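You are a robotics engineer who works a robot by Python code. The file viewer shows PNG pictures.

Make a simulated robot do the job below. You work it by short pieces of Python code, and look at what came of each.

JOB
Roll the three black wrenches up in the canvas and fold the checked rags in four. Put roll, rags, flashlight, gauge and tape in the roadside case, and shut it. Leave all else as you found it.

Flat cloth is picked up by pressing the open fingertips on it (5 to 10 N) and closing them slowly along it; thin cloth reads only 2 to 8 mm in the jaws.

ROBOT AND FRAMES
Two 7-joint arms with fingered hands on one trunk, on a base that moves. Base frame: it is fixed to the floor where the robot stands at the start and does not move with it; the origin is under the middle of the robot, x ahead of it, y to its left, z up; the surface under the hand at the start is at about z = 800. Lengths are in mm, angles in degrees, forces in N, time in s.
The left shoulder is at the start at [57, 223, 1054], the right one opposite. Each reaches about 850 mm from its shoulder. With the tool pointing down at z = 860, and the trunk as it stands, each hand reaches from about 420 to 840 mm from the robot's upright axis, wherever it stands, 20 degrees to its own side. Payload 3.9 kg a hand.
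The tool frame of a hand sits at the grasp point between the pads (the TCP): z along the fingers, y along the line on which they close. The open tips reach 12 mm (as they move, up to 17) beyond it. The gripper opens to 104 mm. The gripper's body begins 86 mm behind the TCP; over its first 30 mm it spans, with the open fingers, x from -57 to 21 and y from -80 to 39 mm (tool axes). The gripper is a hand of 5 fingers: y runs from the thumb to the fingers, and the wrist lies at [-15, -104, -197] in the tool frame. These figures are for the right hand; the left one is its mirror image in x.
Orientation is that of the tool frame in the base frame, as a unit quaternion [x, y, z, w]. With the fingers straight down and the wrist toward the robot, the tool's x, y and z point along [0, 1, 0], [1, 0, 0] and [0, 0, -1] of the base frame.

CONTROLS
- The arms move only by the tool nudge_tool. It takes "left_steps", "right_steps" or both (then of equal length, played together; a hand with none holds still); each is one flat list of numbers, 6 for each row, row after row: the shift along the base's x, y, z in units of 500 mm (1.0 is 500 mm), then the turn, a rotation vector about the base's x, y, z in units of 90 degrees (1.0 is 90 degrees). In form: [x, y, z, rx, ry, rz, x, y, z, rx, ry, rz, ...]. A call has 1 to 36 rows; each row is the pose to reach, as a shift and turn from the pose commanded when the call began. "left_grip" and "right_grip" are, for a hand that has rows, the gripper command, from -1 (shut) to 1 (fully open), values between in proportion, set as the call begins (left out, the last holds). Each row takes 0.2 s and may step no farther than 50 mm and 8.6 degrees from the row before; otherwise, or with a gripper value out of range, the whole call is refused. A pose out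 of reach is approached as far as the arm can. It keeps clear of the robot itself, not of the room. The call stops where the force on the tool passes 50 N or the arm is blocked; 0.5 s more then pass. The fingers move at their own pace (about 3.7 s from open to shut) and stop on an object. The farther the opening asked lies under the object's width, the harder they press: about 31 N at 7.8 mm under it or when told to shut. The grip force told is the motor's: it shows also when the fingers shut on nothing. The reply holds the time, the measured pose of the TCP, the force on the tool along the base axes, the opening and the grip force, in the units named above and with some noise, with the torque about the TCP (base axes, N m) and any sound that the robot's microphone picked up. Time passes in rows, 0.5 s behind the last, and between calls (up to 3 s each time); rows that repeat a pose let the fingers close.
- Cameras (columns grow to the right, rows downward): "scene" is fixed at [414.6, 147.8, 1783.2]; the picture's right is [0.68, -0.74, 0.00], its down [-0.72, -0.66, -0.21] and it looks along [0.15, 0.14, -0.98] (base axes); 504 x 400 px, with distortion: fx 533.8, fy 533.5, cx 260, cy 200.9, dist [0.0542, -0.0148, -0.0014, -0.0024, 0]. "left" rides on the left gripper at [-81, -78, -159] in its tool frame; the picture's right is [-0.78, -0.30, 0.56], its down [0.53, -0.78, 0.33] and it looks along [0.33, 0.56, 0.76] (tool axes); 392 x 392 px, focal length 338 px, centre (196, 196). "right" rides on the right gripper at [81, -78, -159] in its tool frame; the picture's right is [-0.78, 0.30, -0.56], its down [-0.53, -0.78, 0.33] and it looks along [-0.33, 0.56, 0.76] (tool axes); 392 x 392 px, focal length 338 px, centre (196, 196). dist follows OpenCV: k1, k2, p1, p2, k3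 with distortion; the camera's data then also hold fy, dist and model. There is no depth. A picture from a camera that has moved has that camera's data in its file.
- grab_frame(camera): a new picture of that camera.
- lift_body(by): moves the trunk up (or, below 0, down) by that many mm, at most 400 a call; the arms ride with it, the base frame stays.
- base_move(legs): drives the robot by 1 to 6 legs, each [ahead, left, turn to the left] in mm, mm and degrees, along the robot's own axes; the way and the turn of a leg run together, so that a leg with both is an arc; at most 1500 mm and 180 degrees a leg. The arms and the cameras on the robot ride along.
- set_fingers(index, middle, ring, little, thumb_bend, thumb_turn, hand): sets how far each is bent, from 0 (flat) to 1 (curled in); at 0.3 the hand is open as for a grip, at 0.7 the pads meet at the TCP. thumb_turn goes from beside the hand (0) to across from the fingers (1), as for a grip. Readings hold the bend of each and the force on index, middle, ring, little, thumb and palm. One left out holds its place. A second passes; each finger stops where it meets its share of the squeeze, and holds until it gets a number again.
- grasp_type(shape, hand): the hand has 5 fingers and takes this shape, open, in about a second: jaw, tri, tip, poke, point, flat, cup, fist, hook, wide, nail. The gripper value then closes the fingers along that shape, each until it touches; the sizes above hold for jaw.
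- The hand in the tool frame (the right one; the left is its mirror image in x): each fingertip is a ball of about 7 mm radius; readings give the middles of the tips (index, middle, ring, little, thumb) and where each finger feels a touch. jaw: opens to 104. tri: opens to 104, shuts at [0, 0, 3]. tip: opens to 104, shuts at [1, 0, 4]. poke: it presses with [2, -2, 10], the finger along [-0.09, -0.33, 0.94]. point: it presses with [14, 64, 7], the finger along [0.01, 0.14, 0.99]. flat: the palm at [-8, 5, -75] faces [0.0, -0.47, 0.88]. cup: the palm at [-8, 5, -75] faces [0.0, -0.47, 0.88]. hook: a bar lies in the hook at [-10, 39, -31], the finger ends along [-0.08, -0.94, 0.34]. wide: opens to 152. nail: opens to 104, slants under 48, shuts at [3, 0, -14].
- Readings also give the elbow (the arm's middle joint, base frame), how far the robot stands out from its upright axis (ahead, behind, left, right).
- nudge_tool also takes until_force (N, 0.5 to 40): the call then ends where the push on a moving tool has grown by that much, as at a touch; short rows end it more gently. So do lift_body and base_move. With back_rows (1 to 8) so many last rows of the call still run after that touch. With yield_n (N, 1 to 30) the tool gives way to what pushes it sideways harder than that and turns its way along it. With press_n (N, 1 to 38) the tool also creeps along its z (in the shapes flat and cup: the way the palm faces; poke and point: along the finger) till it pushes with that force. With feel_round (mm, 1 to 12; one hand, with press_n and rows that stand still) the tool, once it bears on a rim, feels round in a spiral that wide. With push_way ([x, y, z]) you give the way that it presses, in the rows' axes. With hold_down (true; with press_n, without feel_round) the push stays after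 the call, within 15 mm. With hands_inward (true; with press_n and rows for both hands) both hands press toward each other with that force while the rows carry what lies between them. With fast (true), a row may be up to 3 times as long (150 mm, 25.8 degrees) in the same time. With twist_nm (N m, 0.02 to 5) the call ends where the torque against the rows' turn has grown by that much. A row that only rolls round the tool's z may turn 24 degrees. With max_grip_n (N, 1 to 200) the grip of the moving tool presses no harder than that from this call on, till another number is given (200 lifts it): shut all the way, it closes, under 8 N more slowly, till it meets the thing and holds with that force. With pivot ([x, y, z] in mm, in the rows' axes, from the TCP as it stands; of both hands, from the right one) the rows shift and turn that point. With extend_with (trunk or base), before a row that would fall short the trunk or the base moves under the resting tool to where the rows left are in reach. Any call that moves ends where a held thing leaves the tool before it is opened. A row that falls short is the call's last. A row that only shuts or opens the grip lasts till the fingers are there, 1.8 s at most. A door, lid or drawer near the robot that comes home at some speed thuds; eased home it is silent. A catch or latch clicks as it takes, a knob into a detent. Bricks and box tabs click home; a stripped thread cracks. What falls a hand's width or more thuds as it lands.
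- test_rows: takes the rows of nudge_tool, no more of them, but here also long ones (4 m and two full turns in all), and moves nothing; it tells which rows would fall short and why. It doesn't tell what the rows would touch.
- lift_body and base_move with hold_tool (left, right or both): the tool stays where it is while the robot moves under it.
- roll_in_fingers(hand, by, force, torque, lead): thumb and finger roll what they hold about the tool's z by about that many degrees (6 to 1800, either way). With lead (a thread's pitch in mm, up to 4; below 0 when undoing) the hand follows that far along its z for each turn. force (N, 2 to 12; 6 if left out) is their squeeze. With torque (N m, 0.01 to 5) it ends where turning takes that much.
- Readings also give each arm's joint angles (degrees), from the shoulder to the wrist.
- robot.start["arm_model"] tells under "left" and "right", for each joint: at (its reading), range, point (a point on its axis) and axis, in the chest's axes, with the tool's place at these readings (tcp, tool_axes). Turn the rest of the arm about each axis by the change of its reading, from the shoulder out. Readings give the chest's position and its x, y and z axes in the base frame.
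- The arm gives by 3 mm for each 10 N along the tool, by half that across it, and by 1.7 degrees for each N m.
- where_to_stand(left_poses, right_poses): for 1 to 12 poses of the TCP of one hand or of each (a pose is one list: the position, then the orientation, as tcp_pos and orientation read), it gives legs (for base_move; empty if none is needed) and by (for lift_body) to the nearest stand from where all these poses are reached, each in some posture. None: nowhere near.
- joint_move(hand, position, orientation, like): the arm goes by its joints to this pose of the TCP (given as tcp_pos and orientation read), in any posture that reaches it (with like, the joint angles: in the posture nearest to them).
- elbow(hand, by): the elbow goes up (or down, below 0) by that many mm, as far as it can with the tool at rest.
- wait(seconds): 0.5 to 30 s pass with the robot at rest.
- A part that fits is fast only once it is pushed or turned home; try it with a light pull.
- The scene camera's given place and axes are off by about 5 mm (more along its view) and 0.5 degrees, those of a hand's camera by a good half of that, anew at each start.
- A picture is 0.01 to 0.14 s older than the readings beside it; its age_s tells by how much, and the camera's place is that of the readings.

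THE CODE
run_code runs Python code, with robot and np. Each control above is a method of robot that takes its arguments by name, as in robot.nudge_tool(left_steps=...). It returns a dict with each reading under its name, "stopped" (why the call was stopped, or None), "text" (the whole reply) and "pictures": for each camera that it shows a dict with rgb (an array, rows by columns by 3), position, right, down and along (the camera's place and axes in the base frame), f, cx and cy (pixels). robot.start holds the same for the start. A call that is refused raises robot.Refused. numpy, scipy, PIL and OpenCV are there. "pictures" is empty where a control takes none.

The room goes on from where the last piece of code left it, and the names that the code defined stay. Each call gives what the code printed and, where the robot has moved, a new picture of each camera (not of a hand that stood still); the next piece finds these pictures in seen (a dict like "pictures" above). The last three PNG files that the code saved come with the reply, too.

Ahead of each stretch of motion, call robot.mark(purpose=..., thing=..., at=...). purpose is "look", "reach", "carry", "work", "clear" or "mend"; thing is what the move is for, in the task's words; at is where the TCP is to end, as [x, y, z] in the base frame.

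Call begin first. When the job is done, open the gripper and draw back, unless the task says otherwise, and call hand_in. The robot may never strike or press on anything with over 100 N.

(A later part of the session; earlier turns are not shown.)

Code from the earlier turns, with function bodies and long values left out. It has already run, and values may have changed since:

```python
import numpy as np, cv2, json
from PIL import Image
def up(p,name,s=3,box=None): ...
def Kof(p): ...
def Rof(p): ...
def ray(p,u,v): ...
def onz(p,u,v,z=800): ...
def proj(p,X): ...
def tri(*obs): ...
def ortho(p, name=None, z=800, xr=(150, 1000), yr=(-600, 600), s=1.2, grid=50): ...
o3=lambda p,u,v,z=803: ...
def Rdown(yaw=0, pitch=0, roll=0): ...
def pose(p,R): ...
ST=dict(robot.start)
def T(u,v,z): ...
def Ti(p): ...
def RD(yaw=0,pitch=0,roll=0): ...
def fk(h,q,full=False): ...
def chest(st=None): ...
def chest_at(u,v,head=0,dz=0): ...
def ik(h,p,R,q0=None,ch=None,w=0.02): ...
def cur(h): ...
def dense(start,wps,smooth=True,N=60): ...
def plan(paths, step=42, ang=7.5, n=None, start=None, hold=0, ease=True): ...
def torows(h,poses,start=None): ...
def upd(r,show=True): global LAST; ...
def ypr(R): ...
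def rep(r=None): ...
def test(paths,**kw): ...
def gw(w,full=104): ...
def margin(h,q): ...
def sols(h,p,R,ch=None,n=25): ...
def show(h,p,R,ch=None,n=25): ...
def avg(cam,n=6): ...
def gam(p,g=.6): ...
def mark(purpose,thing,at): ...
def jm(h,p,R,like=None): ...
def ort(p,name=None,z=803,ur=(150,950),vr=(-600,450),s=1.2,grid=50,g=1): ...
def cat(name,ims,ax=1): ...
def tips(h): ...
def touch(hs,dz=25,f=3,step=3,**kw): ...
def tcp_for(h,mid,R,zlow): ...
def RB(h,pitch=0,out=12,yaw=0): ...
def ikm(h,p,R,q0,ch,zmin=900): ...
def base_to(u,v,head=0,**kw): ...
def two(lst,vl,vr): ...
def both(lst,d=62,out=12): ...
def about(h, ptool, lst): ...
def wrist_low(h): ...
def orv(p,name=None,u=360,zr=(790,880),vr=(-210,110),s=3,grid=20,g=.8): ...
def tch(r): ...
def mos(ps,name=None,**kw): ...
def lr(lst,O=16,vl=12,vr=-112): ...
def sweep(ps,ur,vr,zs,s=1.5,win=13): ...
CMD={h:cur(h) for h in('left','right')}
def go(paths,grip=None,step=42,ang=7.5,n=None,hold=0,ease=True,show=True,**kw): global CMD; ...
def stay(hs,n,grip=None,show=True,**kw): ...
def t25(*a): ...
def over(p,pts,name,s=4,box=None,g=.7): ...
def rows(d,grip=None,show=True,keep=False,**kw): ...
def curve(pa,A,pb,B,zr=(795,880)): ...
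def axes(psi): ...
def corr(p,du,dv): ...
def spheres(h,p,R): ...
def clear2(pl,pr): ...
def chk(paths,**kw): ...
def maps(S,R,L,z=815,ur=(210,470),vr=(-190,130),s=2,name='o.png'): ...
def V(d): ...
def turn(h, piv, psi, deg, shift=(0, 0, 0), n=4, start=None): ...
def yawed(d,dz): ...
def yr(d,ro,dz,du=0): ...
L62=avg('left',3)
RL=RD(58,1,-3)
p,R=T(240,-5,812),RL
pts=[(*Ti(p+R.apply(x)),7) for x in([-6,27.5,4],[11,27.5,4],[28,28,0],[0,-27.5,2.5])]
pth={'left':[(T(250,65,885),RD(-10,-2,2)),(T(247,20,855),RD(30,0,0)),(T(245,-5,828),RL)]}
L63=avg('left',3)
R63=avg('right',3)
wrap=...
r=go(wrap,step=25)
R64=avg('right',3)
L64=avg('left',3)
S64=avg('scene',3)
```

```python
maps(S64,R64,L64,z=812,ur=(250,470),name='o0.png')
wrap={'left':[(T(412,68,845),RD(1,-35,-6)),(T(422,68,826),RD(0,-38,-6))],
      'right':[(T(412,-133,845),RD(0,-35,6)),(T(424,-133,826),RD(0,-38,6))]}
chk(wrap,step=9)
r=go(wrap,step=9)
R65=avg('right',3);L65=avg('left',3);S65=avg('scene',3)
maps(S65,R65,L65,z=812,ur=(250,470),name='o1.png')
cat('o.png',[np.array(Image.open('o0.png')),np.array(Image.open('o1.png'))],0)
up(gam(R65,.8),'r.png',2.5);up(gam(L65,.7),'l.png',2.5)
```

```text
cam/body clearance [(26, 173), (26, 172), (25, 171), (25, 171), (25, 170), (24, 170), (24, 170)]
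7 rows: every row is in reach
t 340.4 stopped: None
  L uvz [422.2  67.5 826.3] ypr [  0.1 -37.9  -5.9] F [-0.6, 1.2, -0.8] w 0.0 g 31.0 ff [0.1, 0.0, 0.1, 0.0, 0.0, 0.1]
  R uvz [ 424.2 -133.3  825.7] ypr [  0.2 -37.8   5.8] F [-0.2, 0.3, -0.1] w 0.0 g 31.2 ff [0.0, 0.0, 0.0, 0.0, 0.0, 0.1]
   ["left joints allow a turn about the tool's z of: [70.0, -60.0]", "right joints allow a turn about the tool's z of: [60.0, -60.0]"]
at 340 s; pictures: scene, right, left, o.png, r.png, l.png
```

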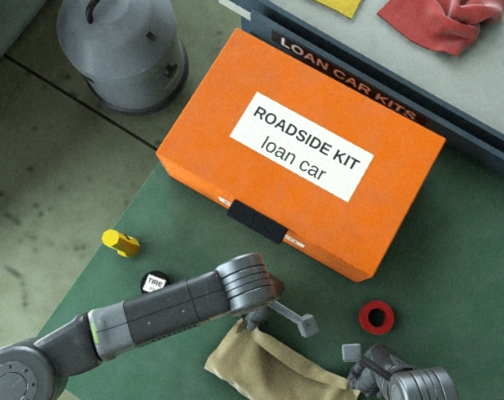

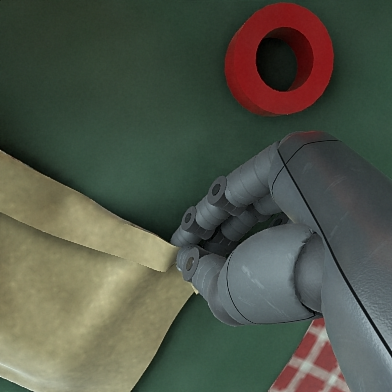

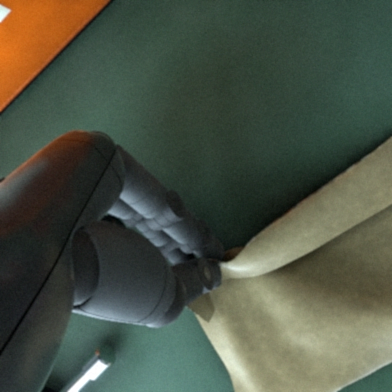

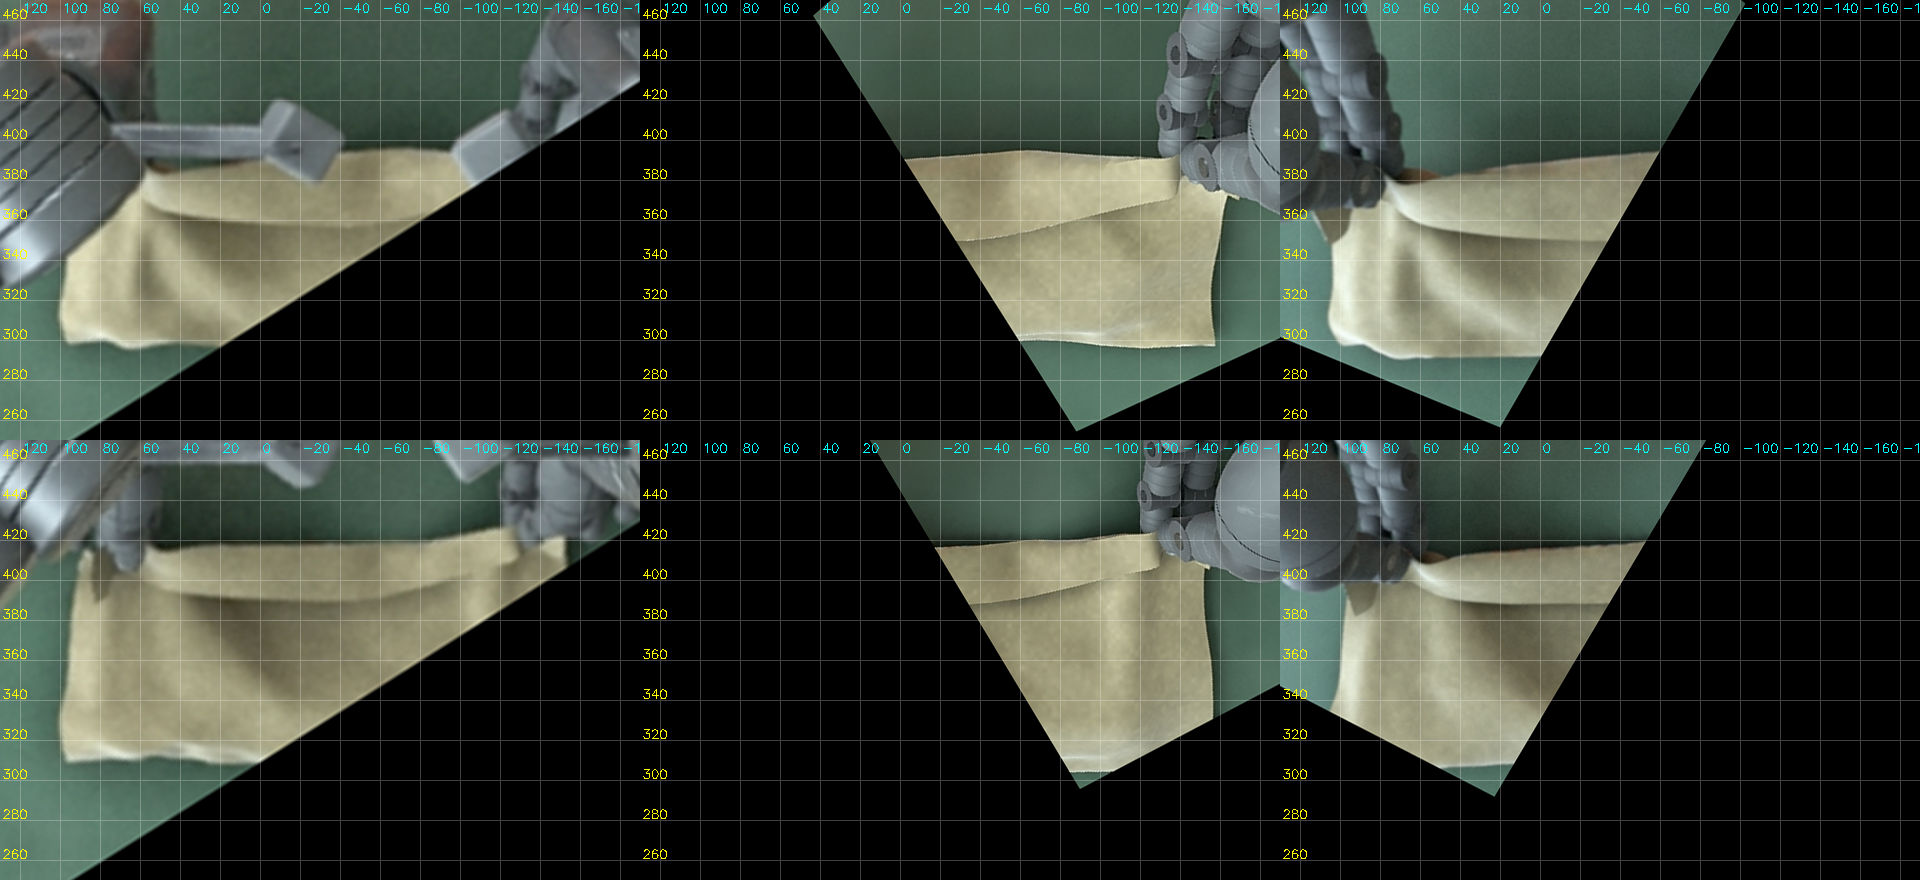

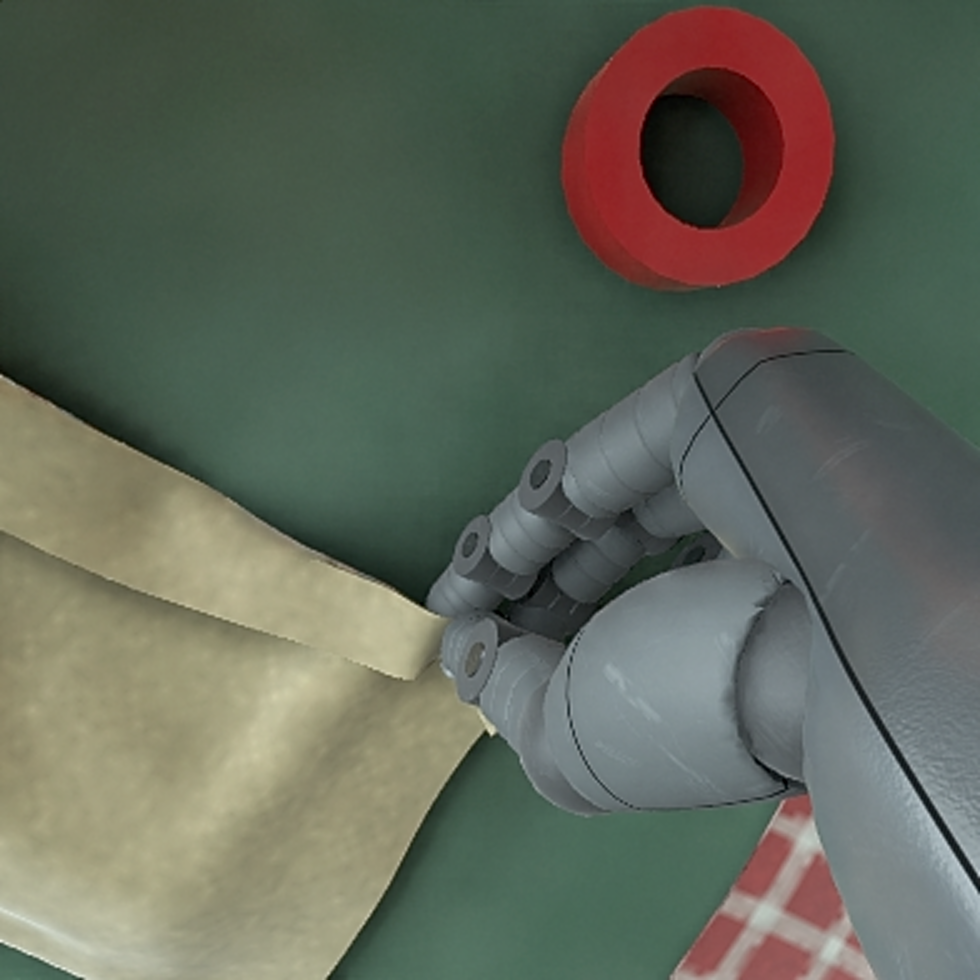

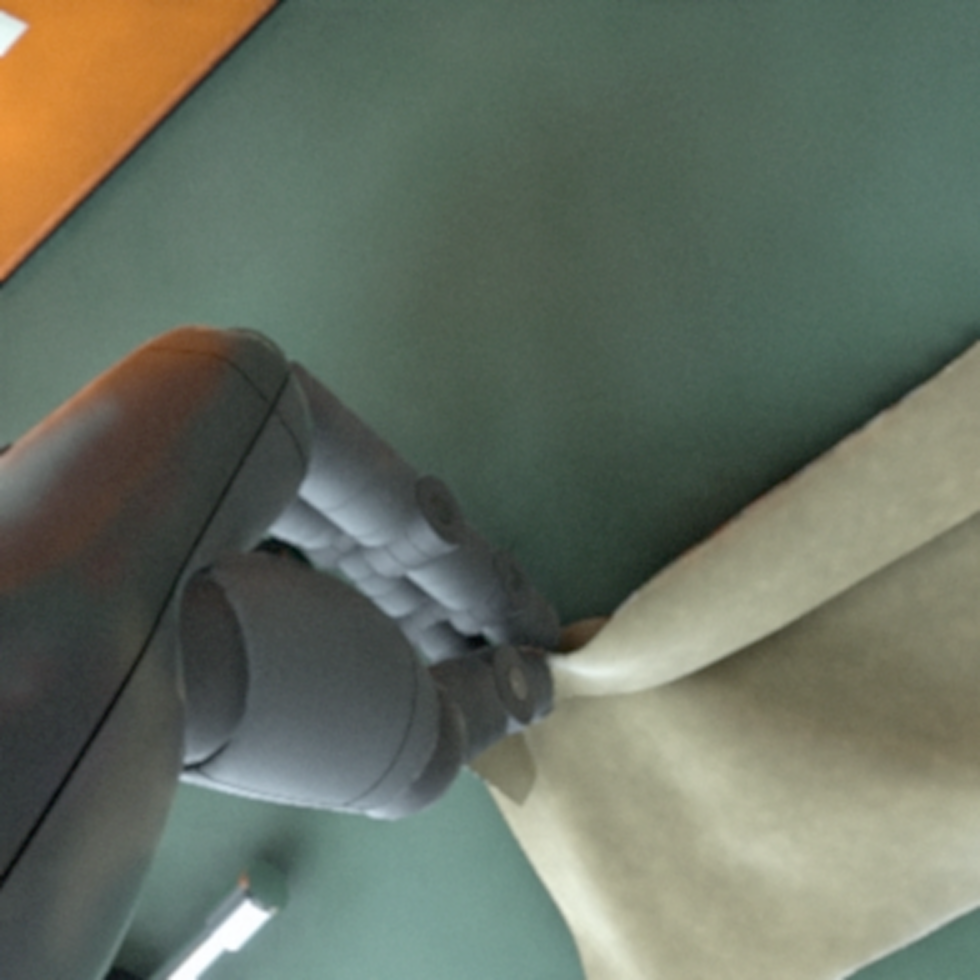

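```python
seq=[(423,823,-34),(425,821,-27),(429,818.5,-19),(436,817,-11),(445,816,-4),(454,815.5,1),(462,815.5,3),(468,819,4),(471,832,4),(468,858,2)]
d={'left':[(T(u,68,z),RD(0,p,-6)) for u,z,p in seq],'right':[(T(u+1,-133,z),RD(0,p,6)) for u,z,p in seq]}
print(robot.test_rows(**{h+'_steps':torows(h,d[h]) for h in d})['text'].split('\n')[0])
mark('clear','canvas',T(468,68,858))
r=stay(['left','right'],1,gw(15),show=False)
r=rows(d)
R66=avg('right',3);L66=avg('left',3);S66=avg('scene',3)
maps(S66,R66,L66,z=810,ur=(270,500))
up(S66,'s.png',6,box=(170,270,400,400))
```

```text
every row is in reach
t 344.2 stopped: None
  L uvz [467.3  67.5 858.4] ypr [ 0.3  1.9 -6.3] F [-0.4, 0.5, 0.2] w 15.8 g 0.0 ff [0.1, 0.0, 0.0, 0.1, 0.1, 0.1]
  R uvz [ 468.5 -132.7  858.3] ypr [-0.3  2.1  6.1] F [-0.5, -0.2, 0.0] w 16.2 g 0.2 ff [0.1, 0.1, 0.1, 0.0, 0.1, 0.0]
   ["left joints allow a turn about the tool's z of: [120.0, -120.0]", "right joints allow a turn about the tool's z of: [110.0, -120.0]"]
at 344 s; pictures: scene, right, left, o.png, s.png
```

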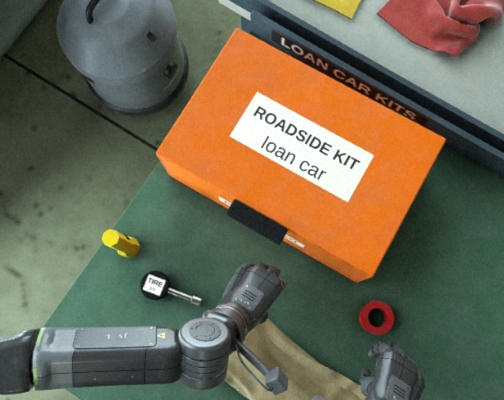

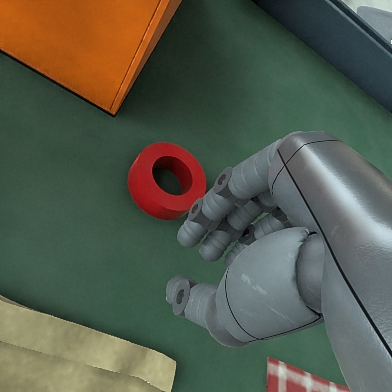

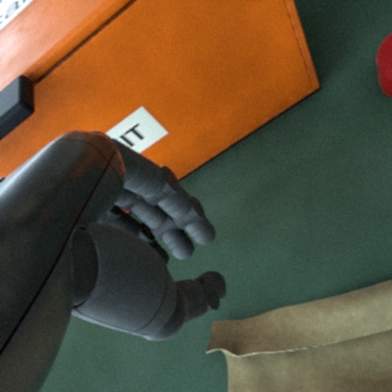

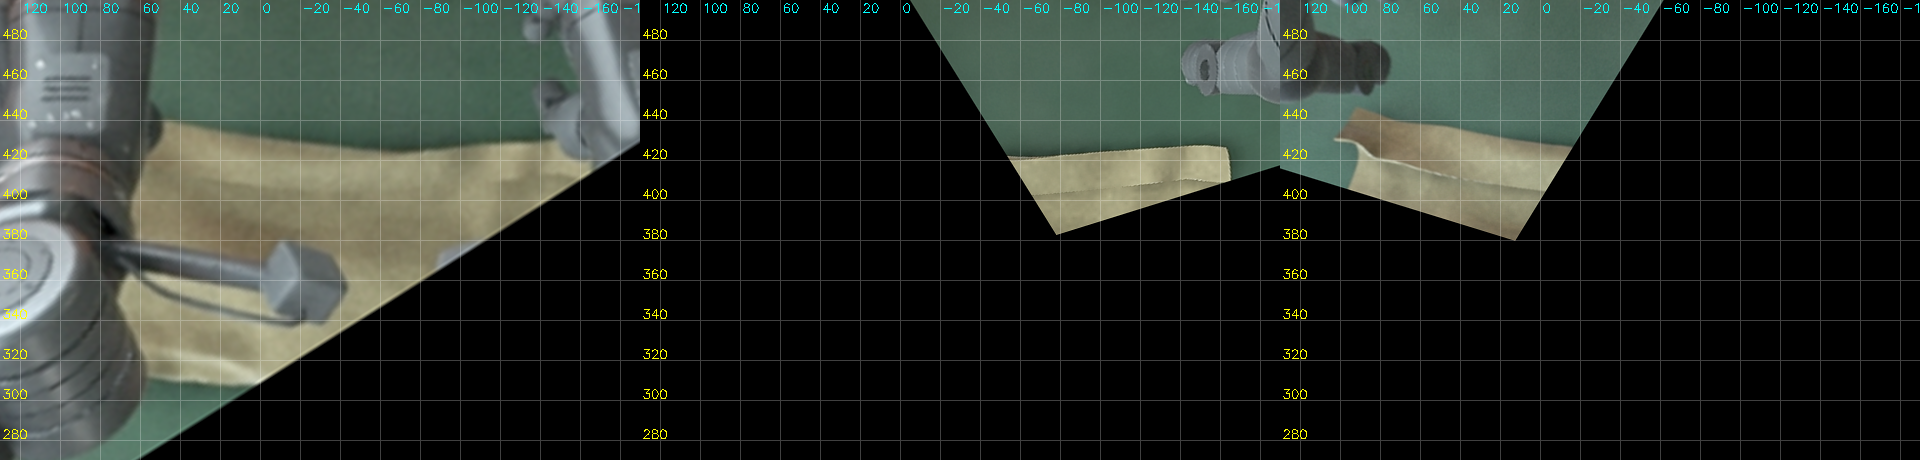

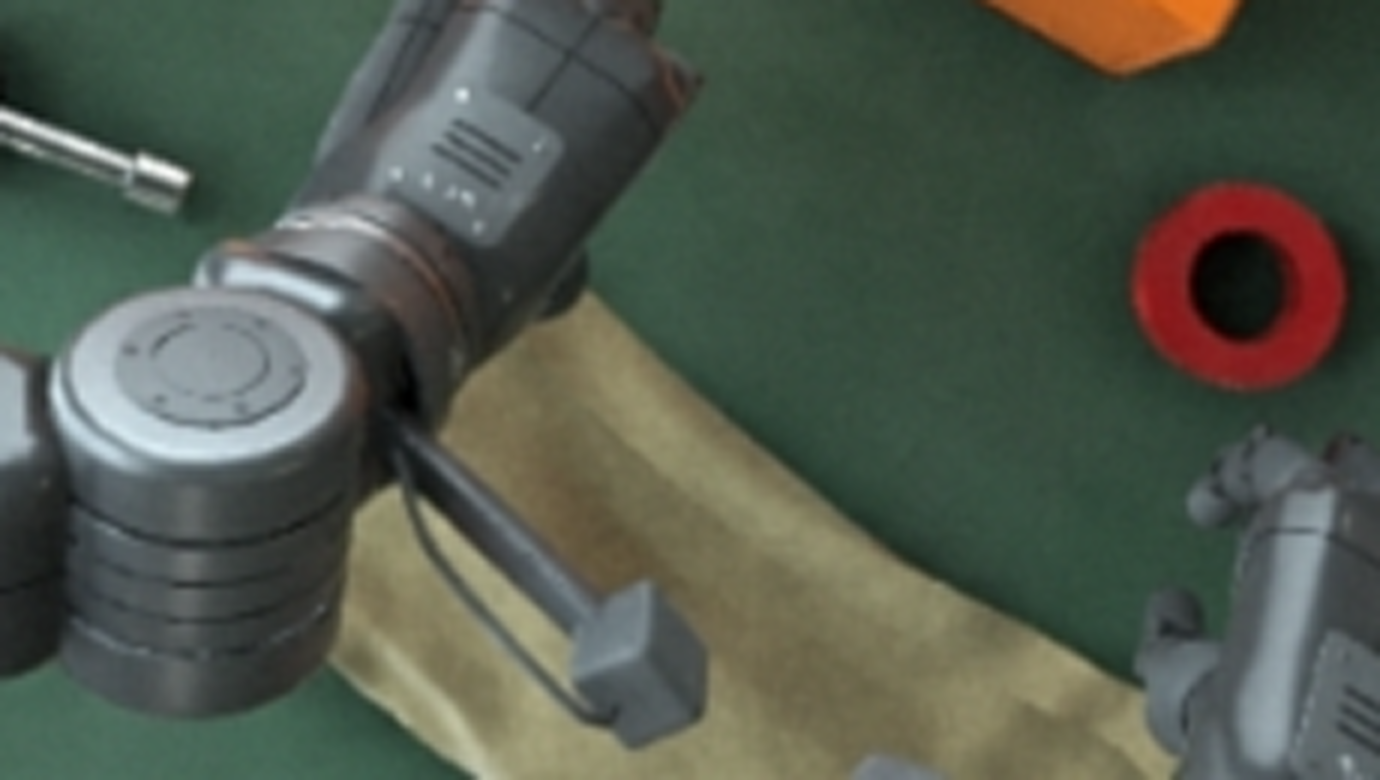

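```python
Rr=RD(0,3,0)
pth={'left':[(T(430,120,885),RD(-15,0,0)),(T(370,175,895),RD(-45,-4,6)),(T(345,200,890),RD(-65,-8,10))],
     'right':[(T(440,-118,880),RD(0,2,5)),(T(380,-62,885),RD(0,3,2)),(T(336,-20,868),Rr)]}
chk(pth,n=11)
mark('reach','canvas roll',T(336,-20,812))
r=go(pth,grip={'right':gw(72),'left':gw(40)},n=11)
R67=avg('right',3);L67=avg('left',3);S67=avg('scene',3)
maps(S67,R67,L67,z=815,ur=(270,470))
up(gam(R67,.8),'r.png',2.5);up(gam(L67,.7),'l.png',2.5)
```

```text
cam/body clearance [(31, 181), (49, 193), (62, 200), (73, 201), (81, 196), (86, 189), (90, 180), (93, 170), (95, 161), (96, 150), (95, 139), (95, 135)]
12 rows: every row is in reach
t 347.6 stopped: None
  L uvz [345.7 200.8 890.1] ypr [-65.1  -8.    9.9] F [-0.6, 1.2, -0.1] w 39.7 g 0.0 ff [0.0, 0.0, 0.0, 0.0, 0.0, 0.1]
  R uvz [335.8 -19.3 867.9] ypr [0.1 2.9 0.3] F [-0.1, 0.0, 0.0] w 72.2 g 0.1 ff [0.0, 0.0, 0.1, 0.2, 0.1, 0.0]
   ["left joints allow a turn about the tool's z of: [160.0, -170.0]", "right joints allow a turn about the tool's z of: [110.0, -230.0]"]
at 348 s; pictures: scene, right, left, o.png, r.png, l.png
```

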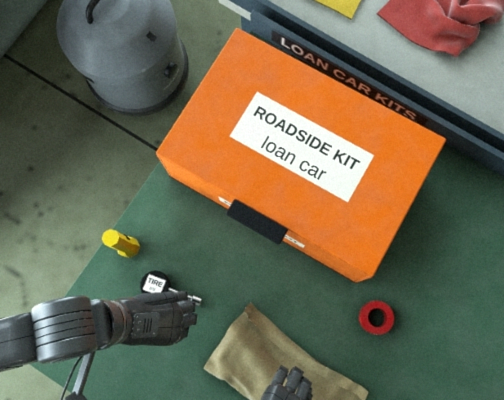

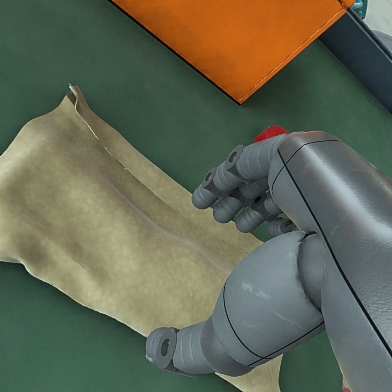

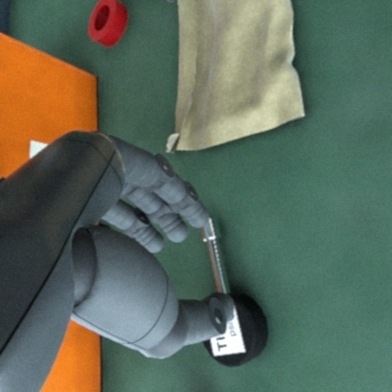

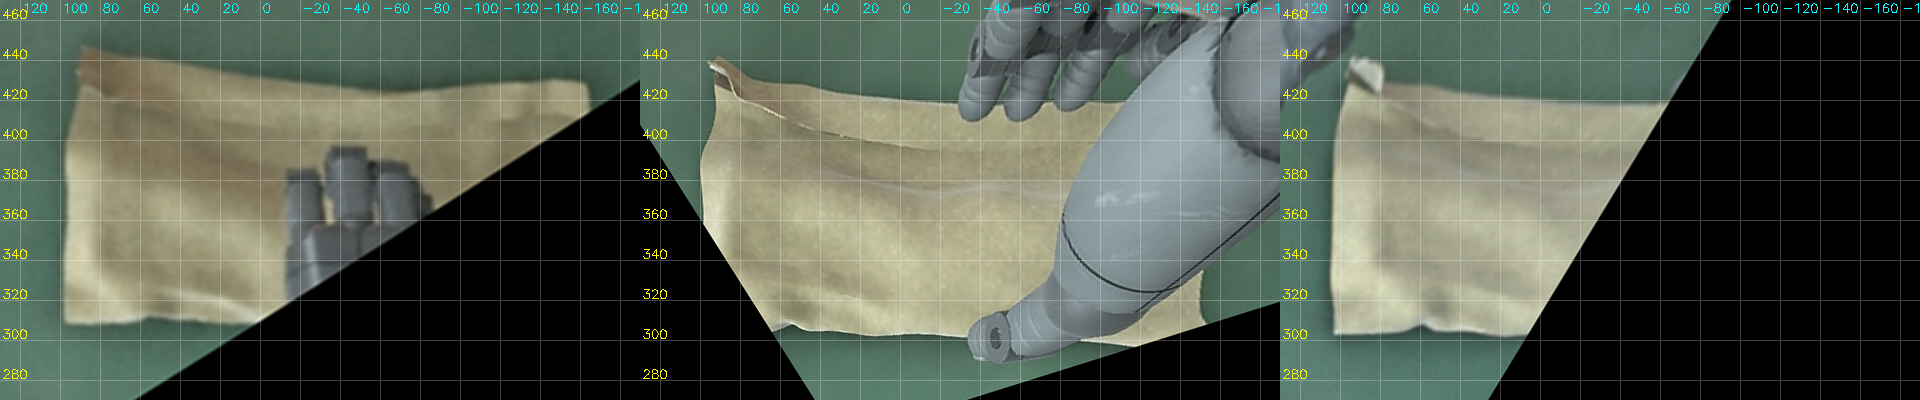

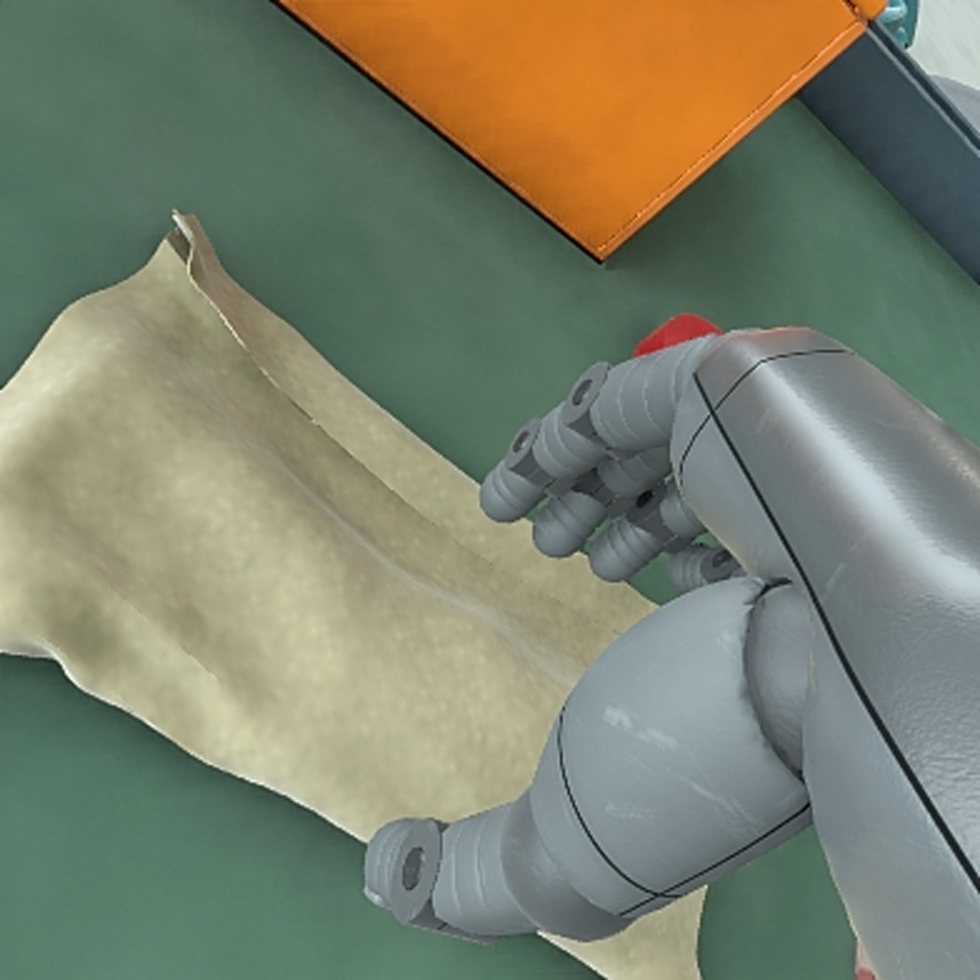

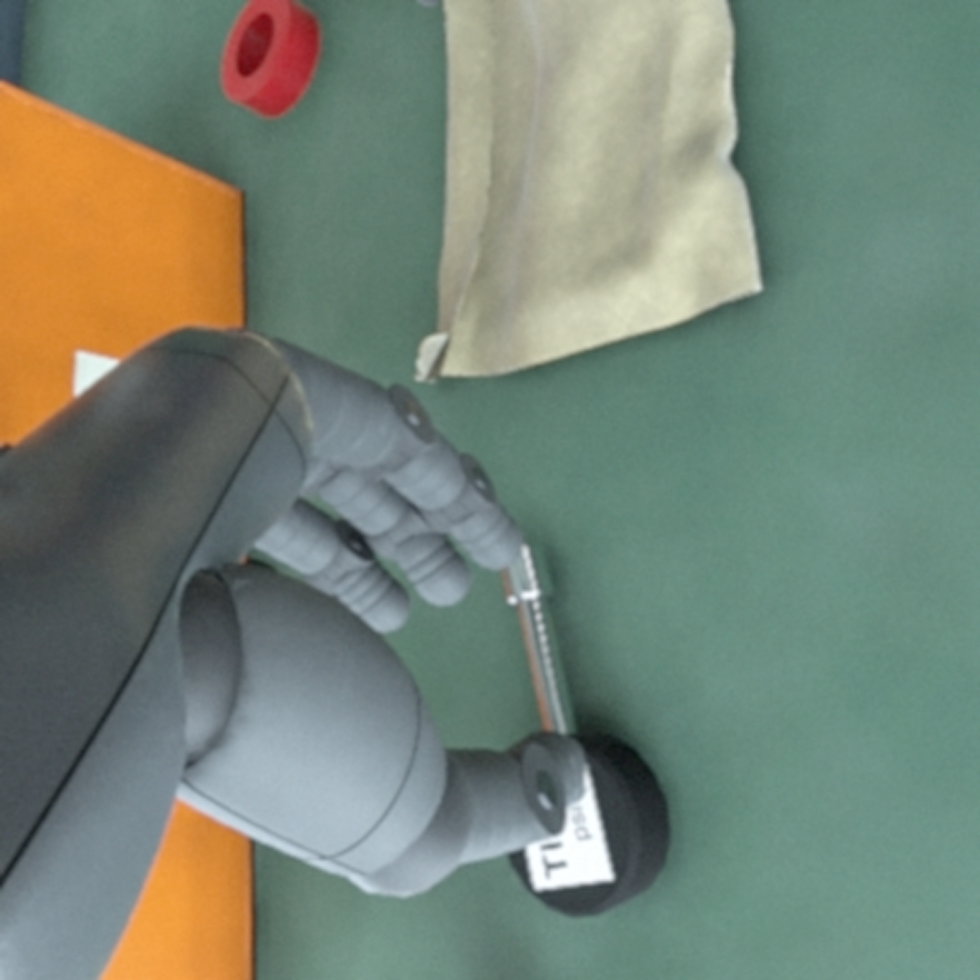

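```python
zs=np.arange(798,850,1.)
Z,Q=sweep([R67,corr(S67,5,-8)],(295,445),(-20,100),zs,win=15)
Z2,Q2=sweep([R67,L67],(295,445),(-20,100),zs,win=15)
for u in range(430,300,-10): print(u,[ (int(Z[int((445-u)*1.5),int((100-v)*1.5)]),round(float(Q[int((445-u)*1.5),int((100-v)*1.5)]),1)) for v in (70,45,20,0)],'|',[ (int(Z2[int((445-u)*1.5),int((100-v)*1.5)]),round(float(Q2[int((445-u)*1.5),int((100-v)*1.5)]),1)) for v in (70,45,20,0)])
print(tips('right'))
```

```text
430 [(824, 0.4), (801, 0.9), (801, 0.9), (802, 0.9)] | [(830, 0.5), (805, 0.9), (807, 0.9), (814, 1.0)]
420 [(823, 0.3), (804, 0.6), (803, 0.6), (803, 0.6)] | [(815, 0.4), (810, 0.7), (806, 0.9), (810, 0.9)]
410 [(804, 0.4), (804, 0.7), (803, 0.8), (802, 0.7)] | [(804, 0.8), (805, 0.7), (803, 0.9), (806, 0.8)]
400 [(811, 0.5), (840, 0.5), (803, 0.7), (803, 0.7)] | [(808, 0.7), (808, 0.6), (805, 0.8), (803, 0.8)]
390 [(827, 0.6), (833, 0.4), (805, 0.6), (825, 0.7)] | [(814, 0.6), (815, 0.6), (812, 0.5), (820, 0.6)]
380 [(809, 0.4), (817, 0.6), (822, 0.4), (826, 0.5)] | [(818, 0.7), (798, 0.3), (815, 0.4), (812, 0.6)]
370 [(806, 0.5), (817, 0.7), (837, 0.3), (812, 0.3)] | [(819, 0.8), (812, 0.5), (820, 0.4), (815, 0.7)]
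360 [(843, 0.7), (815, 0.6), (815, 0.5), (816, 0.6)] | [(819, 0.8), (818, 0.8), (822, 0.7), (821, 0.5)]
350 [(849, 0.7), (811, 0.3), (816, 0.4), (803, 0.6)] | [(819, 0.8), (817, 0.7), (820, 0.8), (803, 0.4)]
340 [(849, 0.4), (811, 0.6), (811, 0.6), (814, 0.7)] | [(809, 0.4), (818, 0.5), (819, 0.6), (824, 0.4)]
330 [(826, 0.7), (815, 0.8), (813, 0.9), (812, 0.6)] | [(811, 0.6), (820, 0.8), (818, 0.8), (827, 0.4)]
320 [(825, 0.4), (809, 0.5), (812, 0.8), (798, 0.4)] | [(813, 0.4), (819, 0.8), (819, 0.9), (798, 0.4)]
310 [(825, 0.2), (801, 0.8), (801, 0.8), (798, 0.6)] | [(849, 0.4), (811, 0.9), (812, 0.9), (800, 0.6)]
[[378.4 -13.1 866.1]
 [379.9 -29.4 865.5]
 [380.3 -46.3 869.6]
 [378.3 -61.7 882.8]
 [292.2 -19.8 863.2]]
at 348 s; pictures: none, as the robot has not moved
```

```python
Rr=RD(0,4,0)
r=go({'right':[(T(328,-20,836),Rr)]},grip={'right':gw(57)},n=4,show=False)
r=go({'right':[(T(328,-20,810),Rr)]},step=5,until_force=5,ease=False)
print(tips('right'));tch(r)
R68=avg('right',3);L68=avg('left',3);S68=avg('scene',3)
maps(S68,R68,L68,z=815,ur=(270,470));up(gam(R68,.8),'r.png',2.5)
```

```text
t 351.3 stopped: stopped in row 6 (right hand): the force on the tool changed by as much as was asked; the commanded pose now lies on the row's line, as far along as the tool got
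  L uvz [345.8 200.7 889.9] ypr [-65.1  -8.    9.9] F [-0.9, 0.9, 0.0] w 39.7 g 0.1 ff [0.0, 0.0, 0.0, 0.0, 0.0, 0.0]
  R uvz [328.8 -19.9 818.2] ypr [ 0.1  4.4 -0.1] F [-0.2, -0.4, 2.3] w 56.9 g 0.1 ff [0.1, 0.1, 0.0, 0.1, 0.0, 0.0]
   ["right joints allow a turn about the tool's z of: [90.0, -240.0]", "stopped in row 6 (right hand): the force on the tool changed by as much as was asked; the commanded pose now lies on the row's line, as far along as the tool got"]
[[365.3 -14.3 816.7]
 [363.7 -31.4 817.4]
 [364.9 -47.  820.9]
 [366.5 -62.3 833.3]
 [293.5 -19.5 812.6]]
[]
at 351 s; pictures: scene, right, o.png, r.png
```

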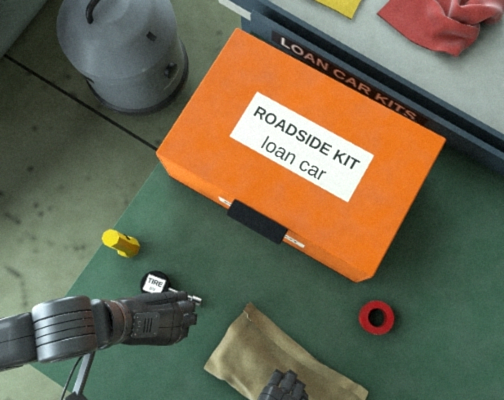

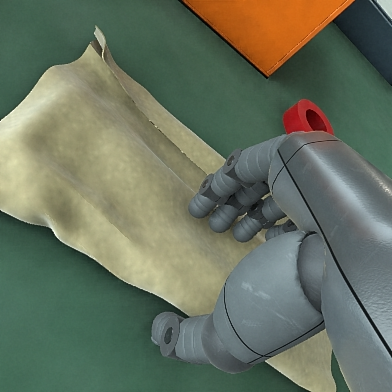

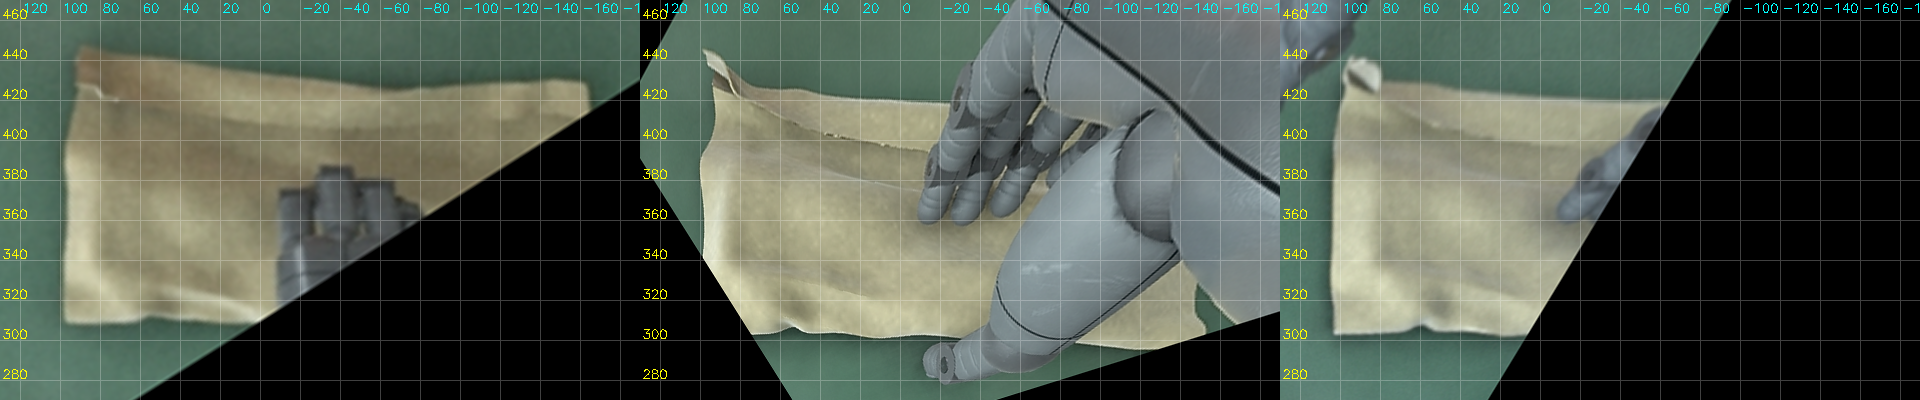

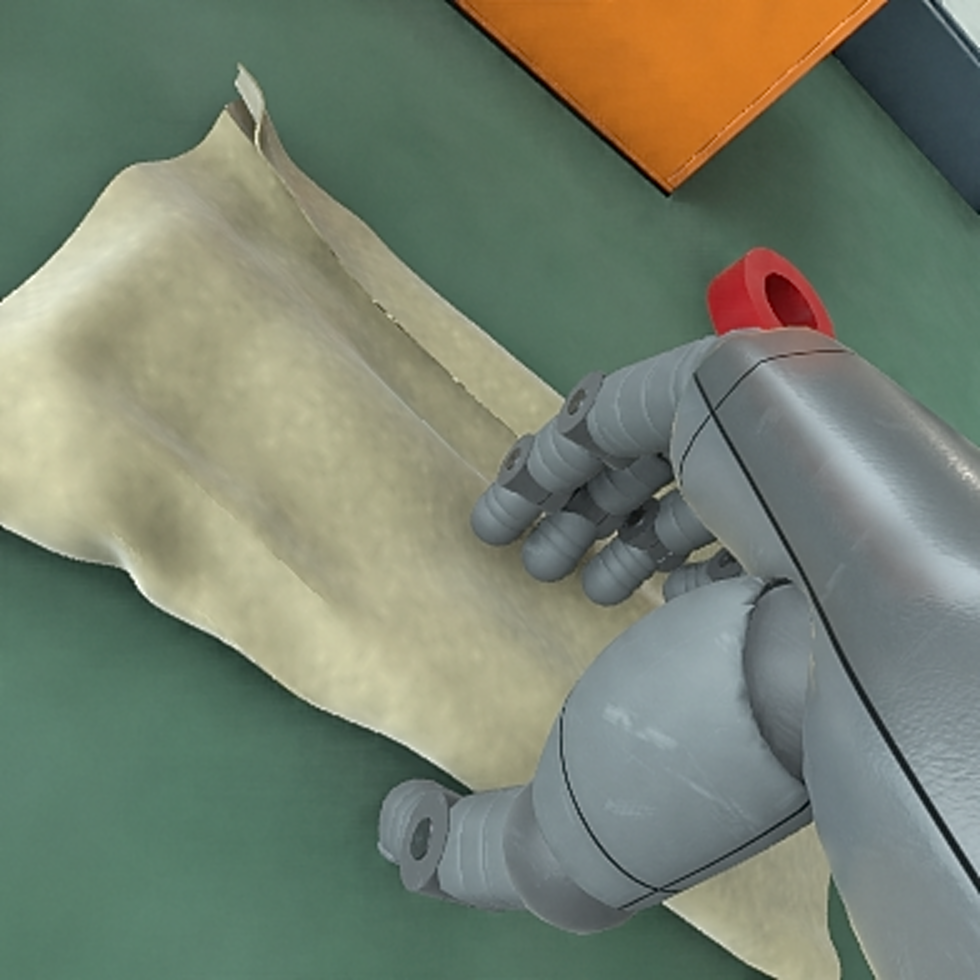

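```python
r=stay('right',4,None,press_n=9)
print(tips('right'));tch(r);print(ST['right_wrist_torque'])
```

```text
t 352.5 stopped: None
  L uvz [345.4 201.  890. ] ypr [-65.1  -8.    9.9] F [-0.7, 1.2, -0.2] w 39.7 g 0.0 ff [0.0, 0.0, 0.1, 0.0, 0.1, 0.0]
  R uvz [328.8 -19.8 817. ] ypr [ 0.   4.9 -0.2] F [-0.1, -0.5, 8.1] w 57.1 g 0.0 ff [0.0, 0.0, 0.1, 0.0, 0.0, 0.1]
   ["right joints allow a turn about the tool's z of: [90.0, -70.0]"]
[[365.2 -14.2 815.8]
 [365.  -30.6 817.3]
 [364.7 -46.9 820.1]
 [366.2 -62.2 832.5]
 [293.4 -19.3 811. ]]
[]
[-0.01, -0.32, -0.04]
at 353 s; pictures: scene
```

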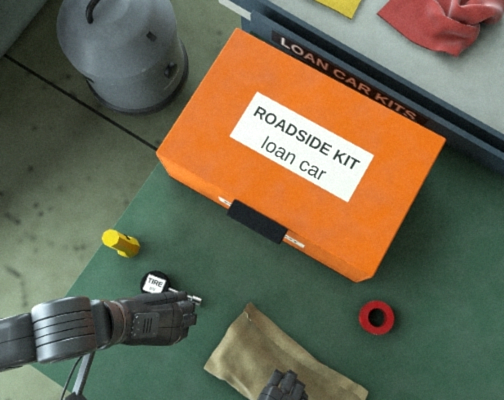

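```python
pu=Ti(cur('right')[0]);Rr=RD(0,3.5,0)
r=rows({'right':[(T(pu[0]+a,pu[1],z),Rr) for a,z in[(0,822),(2,825),(5,825),(8,824),(9,820),(9,816)]]},grip={'right':gw(74)},show=False)
r=stay('right',4,None,press_n=8)
print(tips('right'));tch(r);print(ST['right_wrist_torque'])
```

```text
t 355.5 stopped: None
  L uvz [345.4 200.8 890.2] ypr [-65.1  -8.    9.9] F [-0.6, 1.1, -0.1] w 39.7 g 0.1 ff [0.1, 0.0, 0.0, 0.0, 0.1, 0.1]
  R uvz [337.6 -19.6 812.7] ypr [0.1 2.2 0.4] F [0.4, -0.8, 9.5] w 76.0 g 0.0 ff [0.1, 0.1, 0.0, 0.1, 9.4, 0.0]
   ["right joints allow a turn about the tool's z of: [100.0, -230.0]"]
[[381.9 -13.3 810.9]
 [382.5 -29.9 810.1]
 [380.8 -46.3 813.8]
 [383.  -62.5 828.4]
 [291.6 -19.9 808.3]]
['right_touch: [-, -, -, -, [3.0, -51.2, 11.5]]']
[-0.08, 0.44, 0.02]
at 355 s; pictures: scene, right
```

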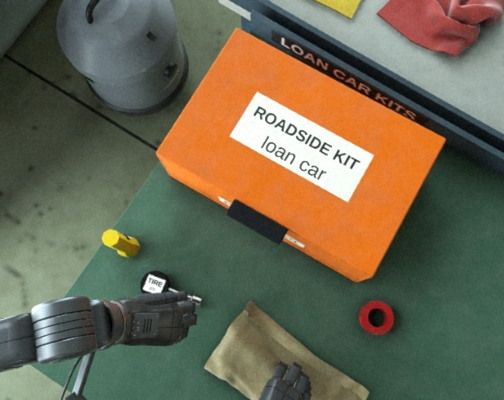

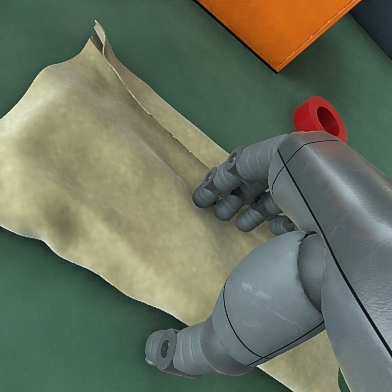

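```python
pu=Ti(cur('right')[0]);Rr=RD(0,2,0)
mark('work','canvas roll',T(334,-20,812))
r=rows({'right':[(T(pu[0]-a,pu[1],pu[2]-2),Rr) for a in (0,0,.5,1,1.5,2,2.5,3,3,3,3,3)]},grip={'right':-1},press_n=6,max_grip_n=26,keep=False) if False else None
CMD['right']=cur('right')
r=rows({'right':[(T(pu[0]-a,pu[1],pu[2]),cur('right')[1]) for a in (0,0,.5,1,1.5,2,2.5,3,3,3,3,3)]},grip={'right':-1},press_n=6,max_grip_n=26,keep=True)
print(tips('right'));tch(r);print(ST['right_wrist_torque'])
R69=avg('right',3);L69=avg('left',3);S69=avg('scene',3)
maps(S69,R69,L69,z=815,ur=(270,470));up(gam(R69,.8),'r.png',2.5)
```

```text
t 361.2 stopped: None
  L uvz [345.8 200.8 890.4] ypr [-65.1  -8.    9.9] F [-0.8, 0.9, 0.2] w 39.7 g 0.1 ff [0.0, 0.0, 0.0, 0.0, 0.0, 0.1]
  R uvz [334.1 -19.7 827.6] ypr [0.  2.8 0.2] F [0.4, 0.0, 2.5] w 0.0 g 16.8 ff [0.1, 0.0, 0.0, 0.1, 0.0, 0.0]
   ["right joints allow a turn about the tool's z of: [100.0, -230.0]"]
[[334.4 -12.7 824.8]
 [334.1 -30.5 823.4]
 [339.8 -46.9 827.8]
 [335.7 -63.  839.3]
 [322.1 -19.7 826.2]]
[]
[-0.02, 0.0, -0.04]
at 361 s; pictures: scene, right, o.png, r.png
```

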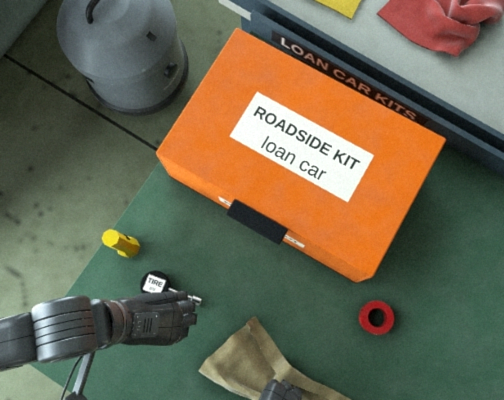

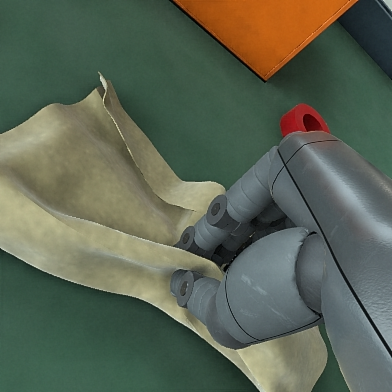

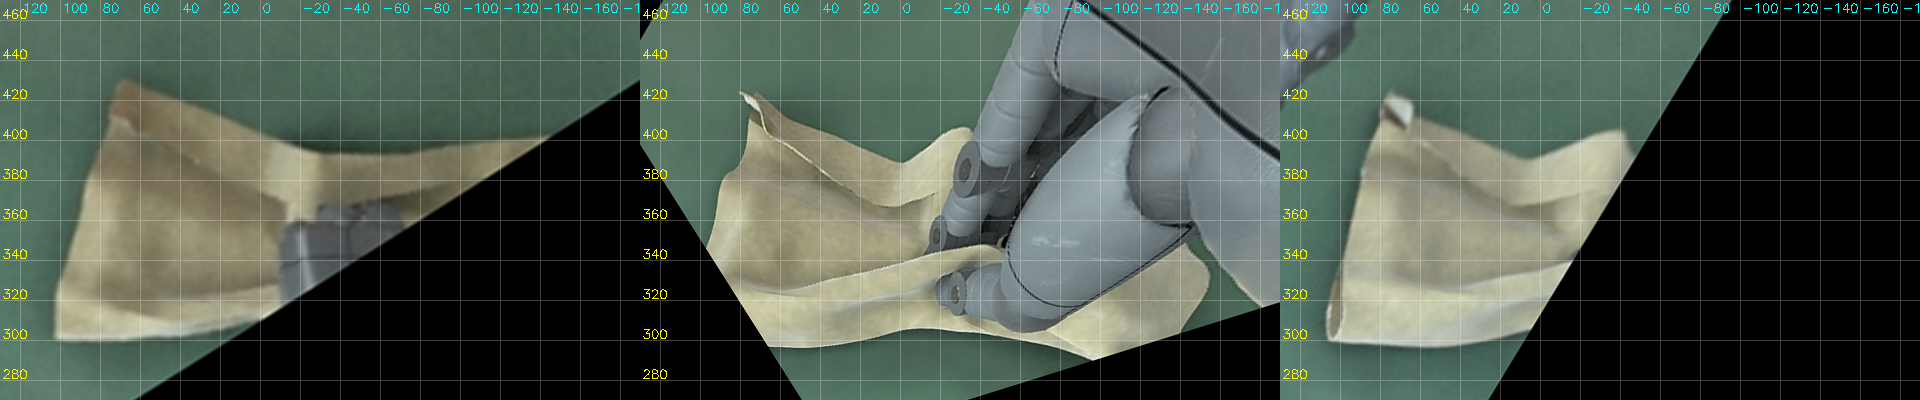

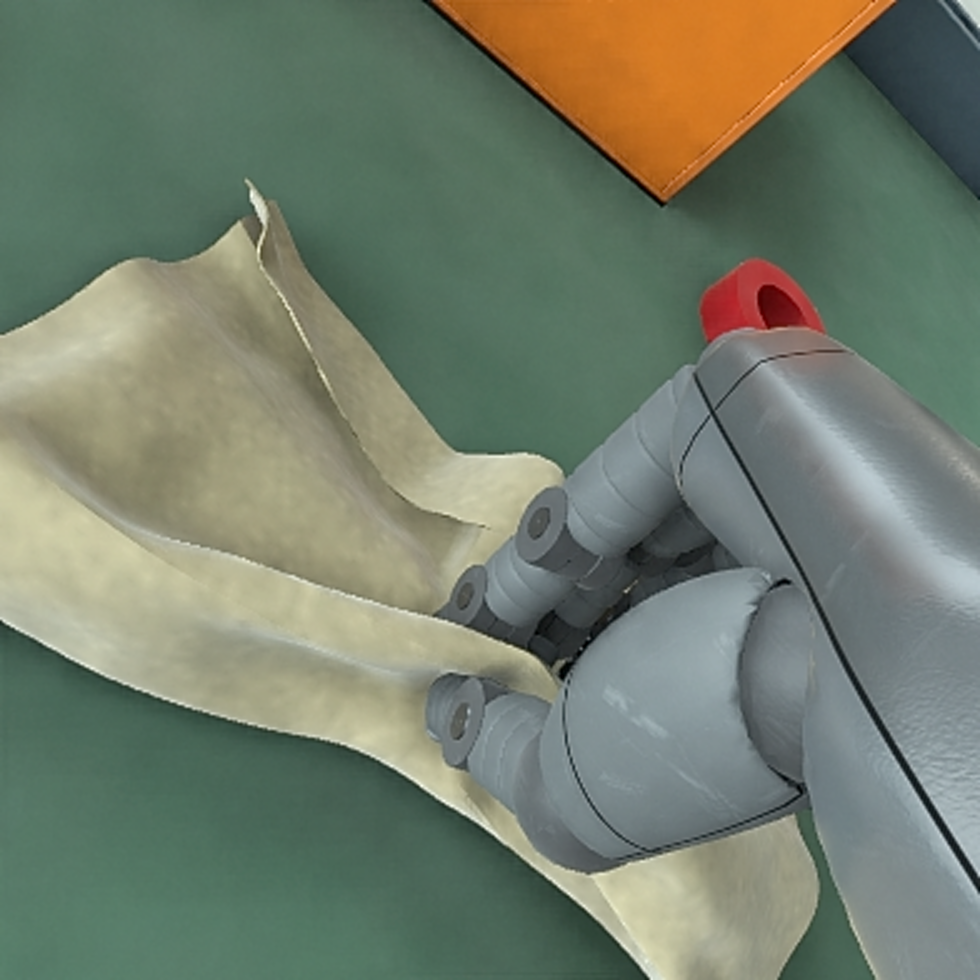

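```python
print(cur('right'), cur('left'))
```

```text
(array([332.2,  40.3, 827.6]), Rotation.from_matrix(array([[-0.2,  1. ,  0. ],
                            [ 1. ,  0.2,  0. ],
                            [ 0. ,  0. , -1. ]]))) (array([304.3, 259.4, 890.4]), Rotation.from_matrix(array([[ 0.8,  0.6,  0.1],
                            [ 0.6, -0.8,  0.2],
                            [ 0.2, -0.1, -1. ]])))
at 361 s; pictures: none, as the robot has not moved
```

```python
S=avg('scene');R=avg('right');L=avg('left')
up(R,'r.png',2.5);up(L,'l.png',2.5)
maps(S,R,L,z=815,ur=(240,480),vr=(-200,140),s=2,name='o.png')
r=robot.wait(seconds=0.5) if False else None
print(tips('right'))
print({k:v for k,v in ST.items() if k.startswith('right') and k not in('right_fingertips',)})
```

```text
[[334.4 -12.7 824.8]
 [334.1 -30.5 823.4]
 [339.8 -46.9 827.8]
 [335.7 -63.  839.3]
 [322.1 -19.7 826.2]]
{'right_tcp_pos': [332.2, 40.3, 827.6], 'right_orientation': [0.641, 0.768, 0.02, 0.014], 'right_ft_force': [0.4, 0.0, 2.5], 'right_wrist_torque': [-0.02, 0.0, -0.04], 'right_width': 0.0, 'right_gripper_force': 16.8, 'right_shape': 'jaw', 'right_bend': [0.71, 0.72, 0.71, 0.72, 0.64, 1.0], 'right_finger forces': [0.1, 0.0, 0.0, 0.1, 0.0, 0.0], 'right_joint angles': [103.2, 14.0, -100.9, 108.4, 50.6, -84.0, 100.0], 'right_elbow': [274.0, -291.0, 1077.0], 'right_mean force': [1.49, -0.09, 13.09], "right joints allow a turn about the tool's z of": [100.0, -230.0], 'right_touch': [None, None, None, None, [3.0, -51.2, 11.5]]}
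at 361 s; pictures: r.png, l.png
```

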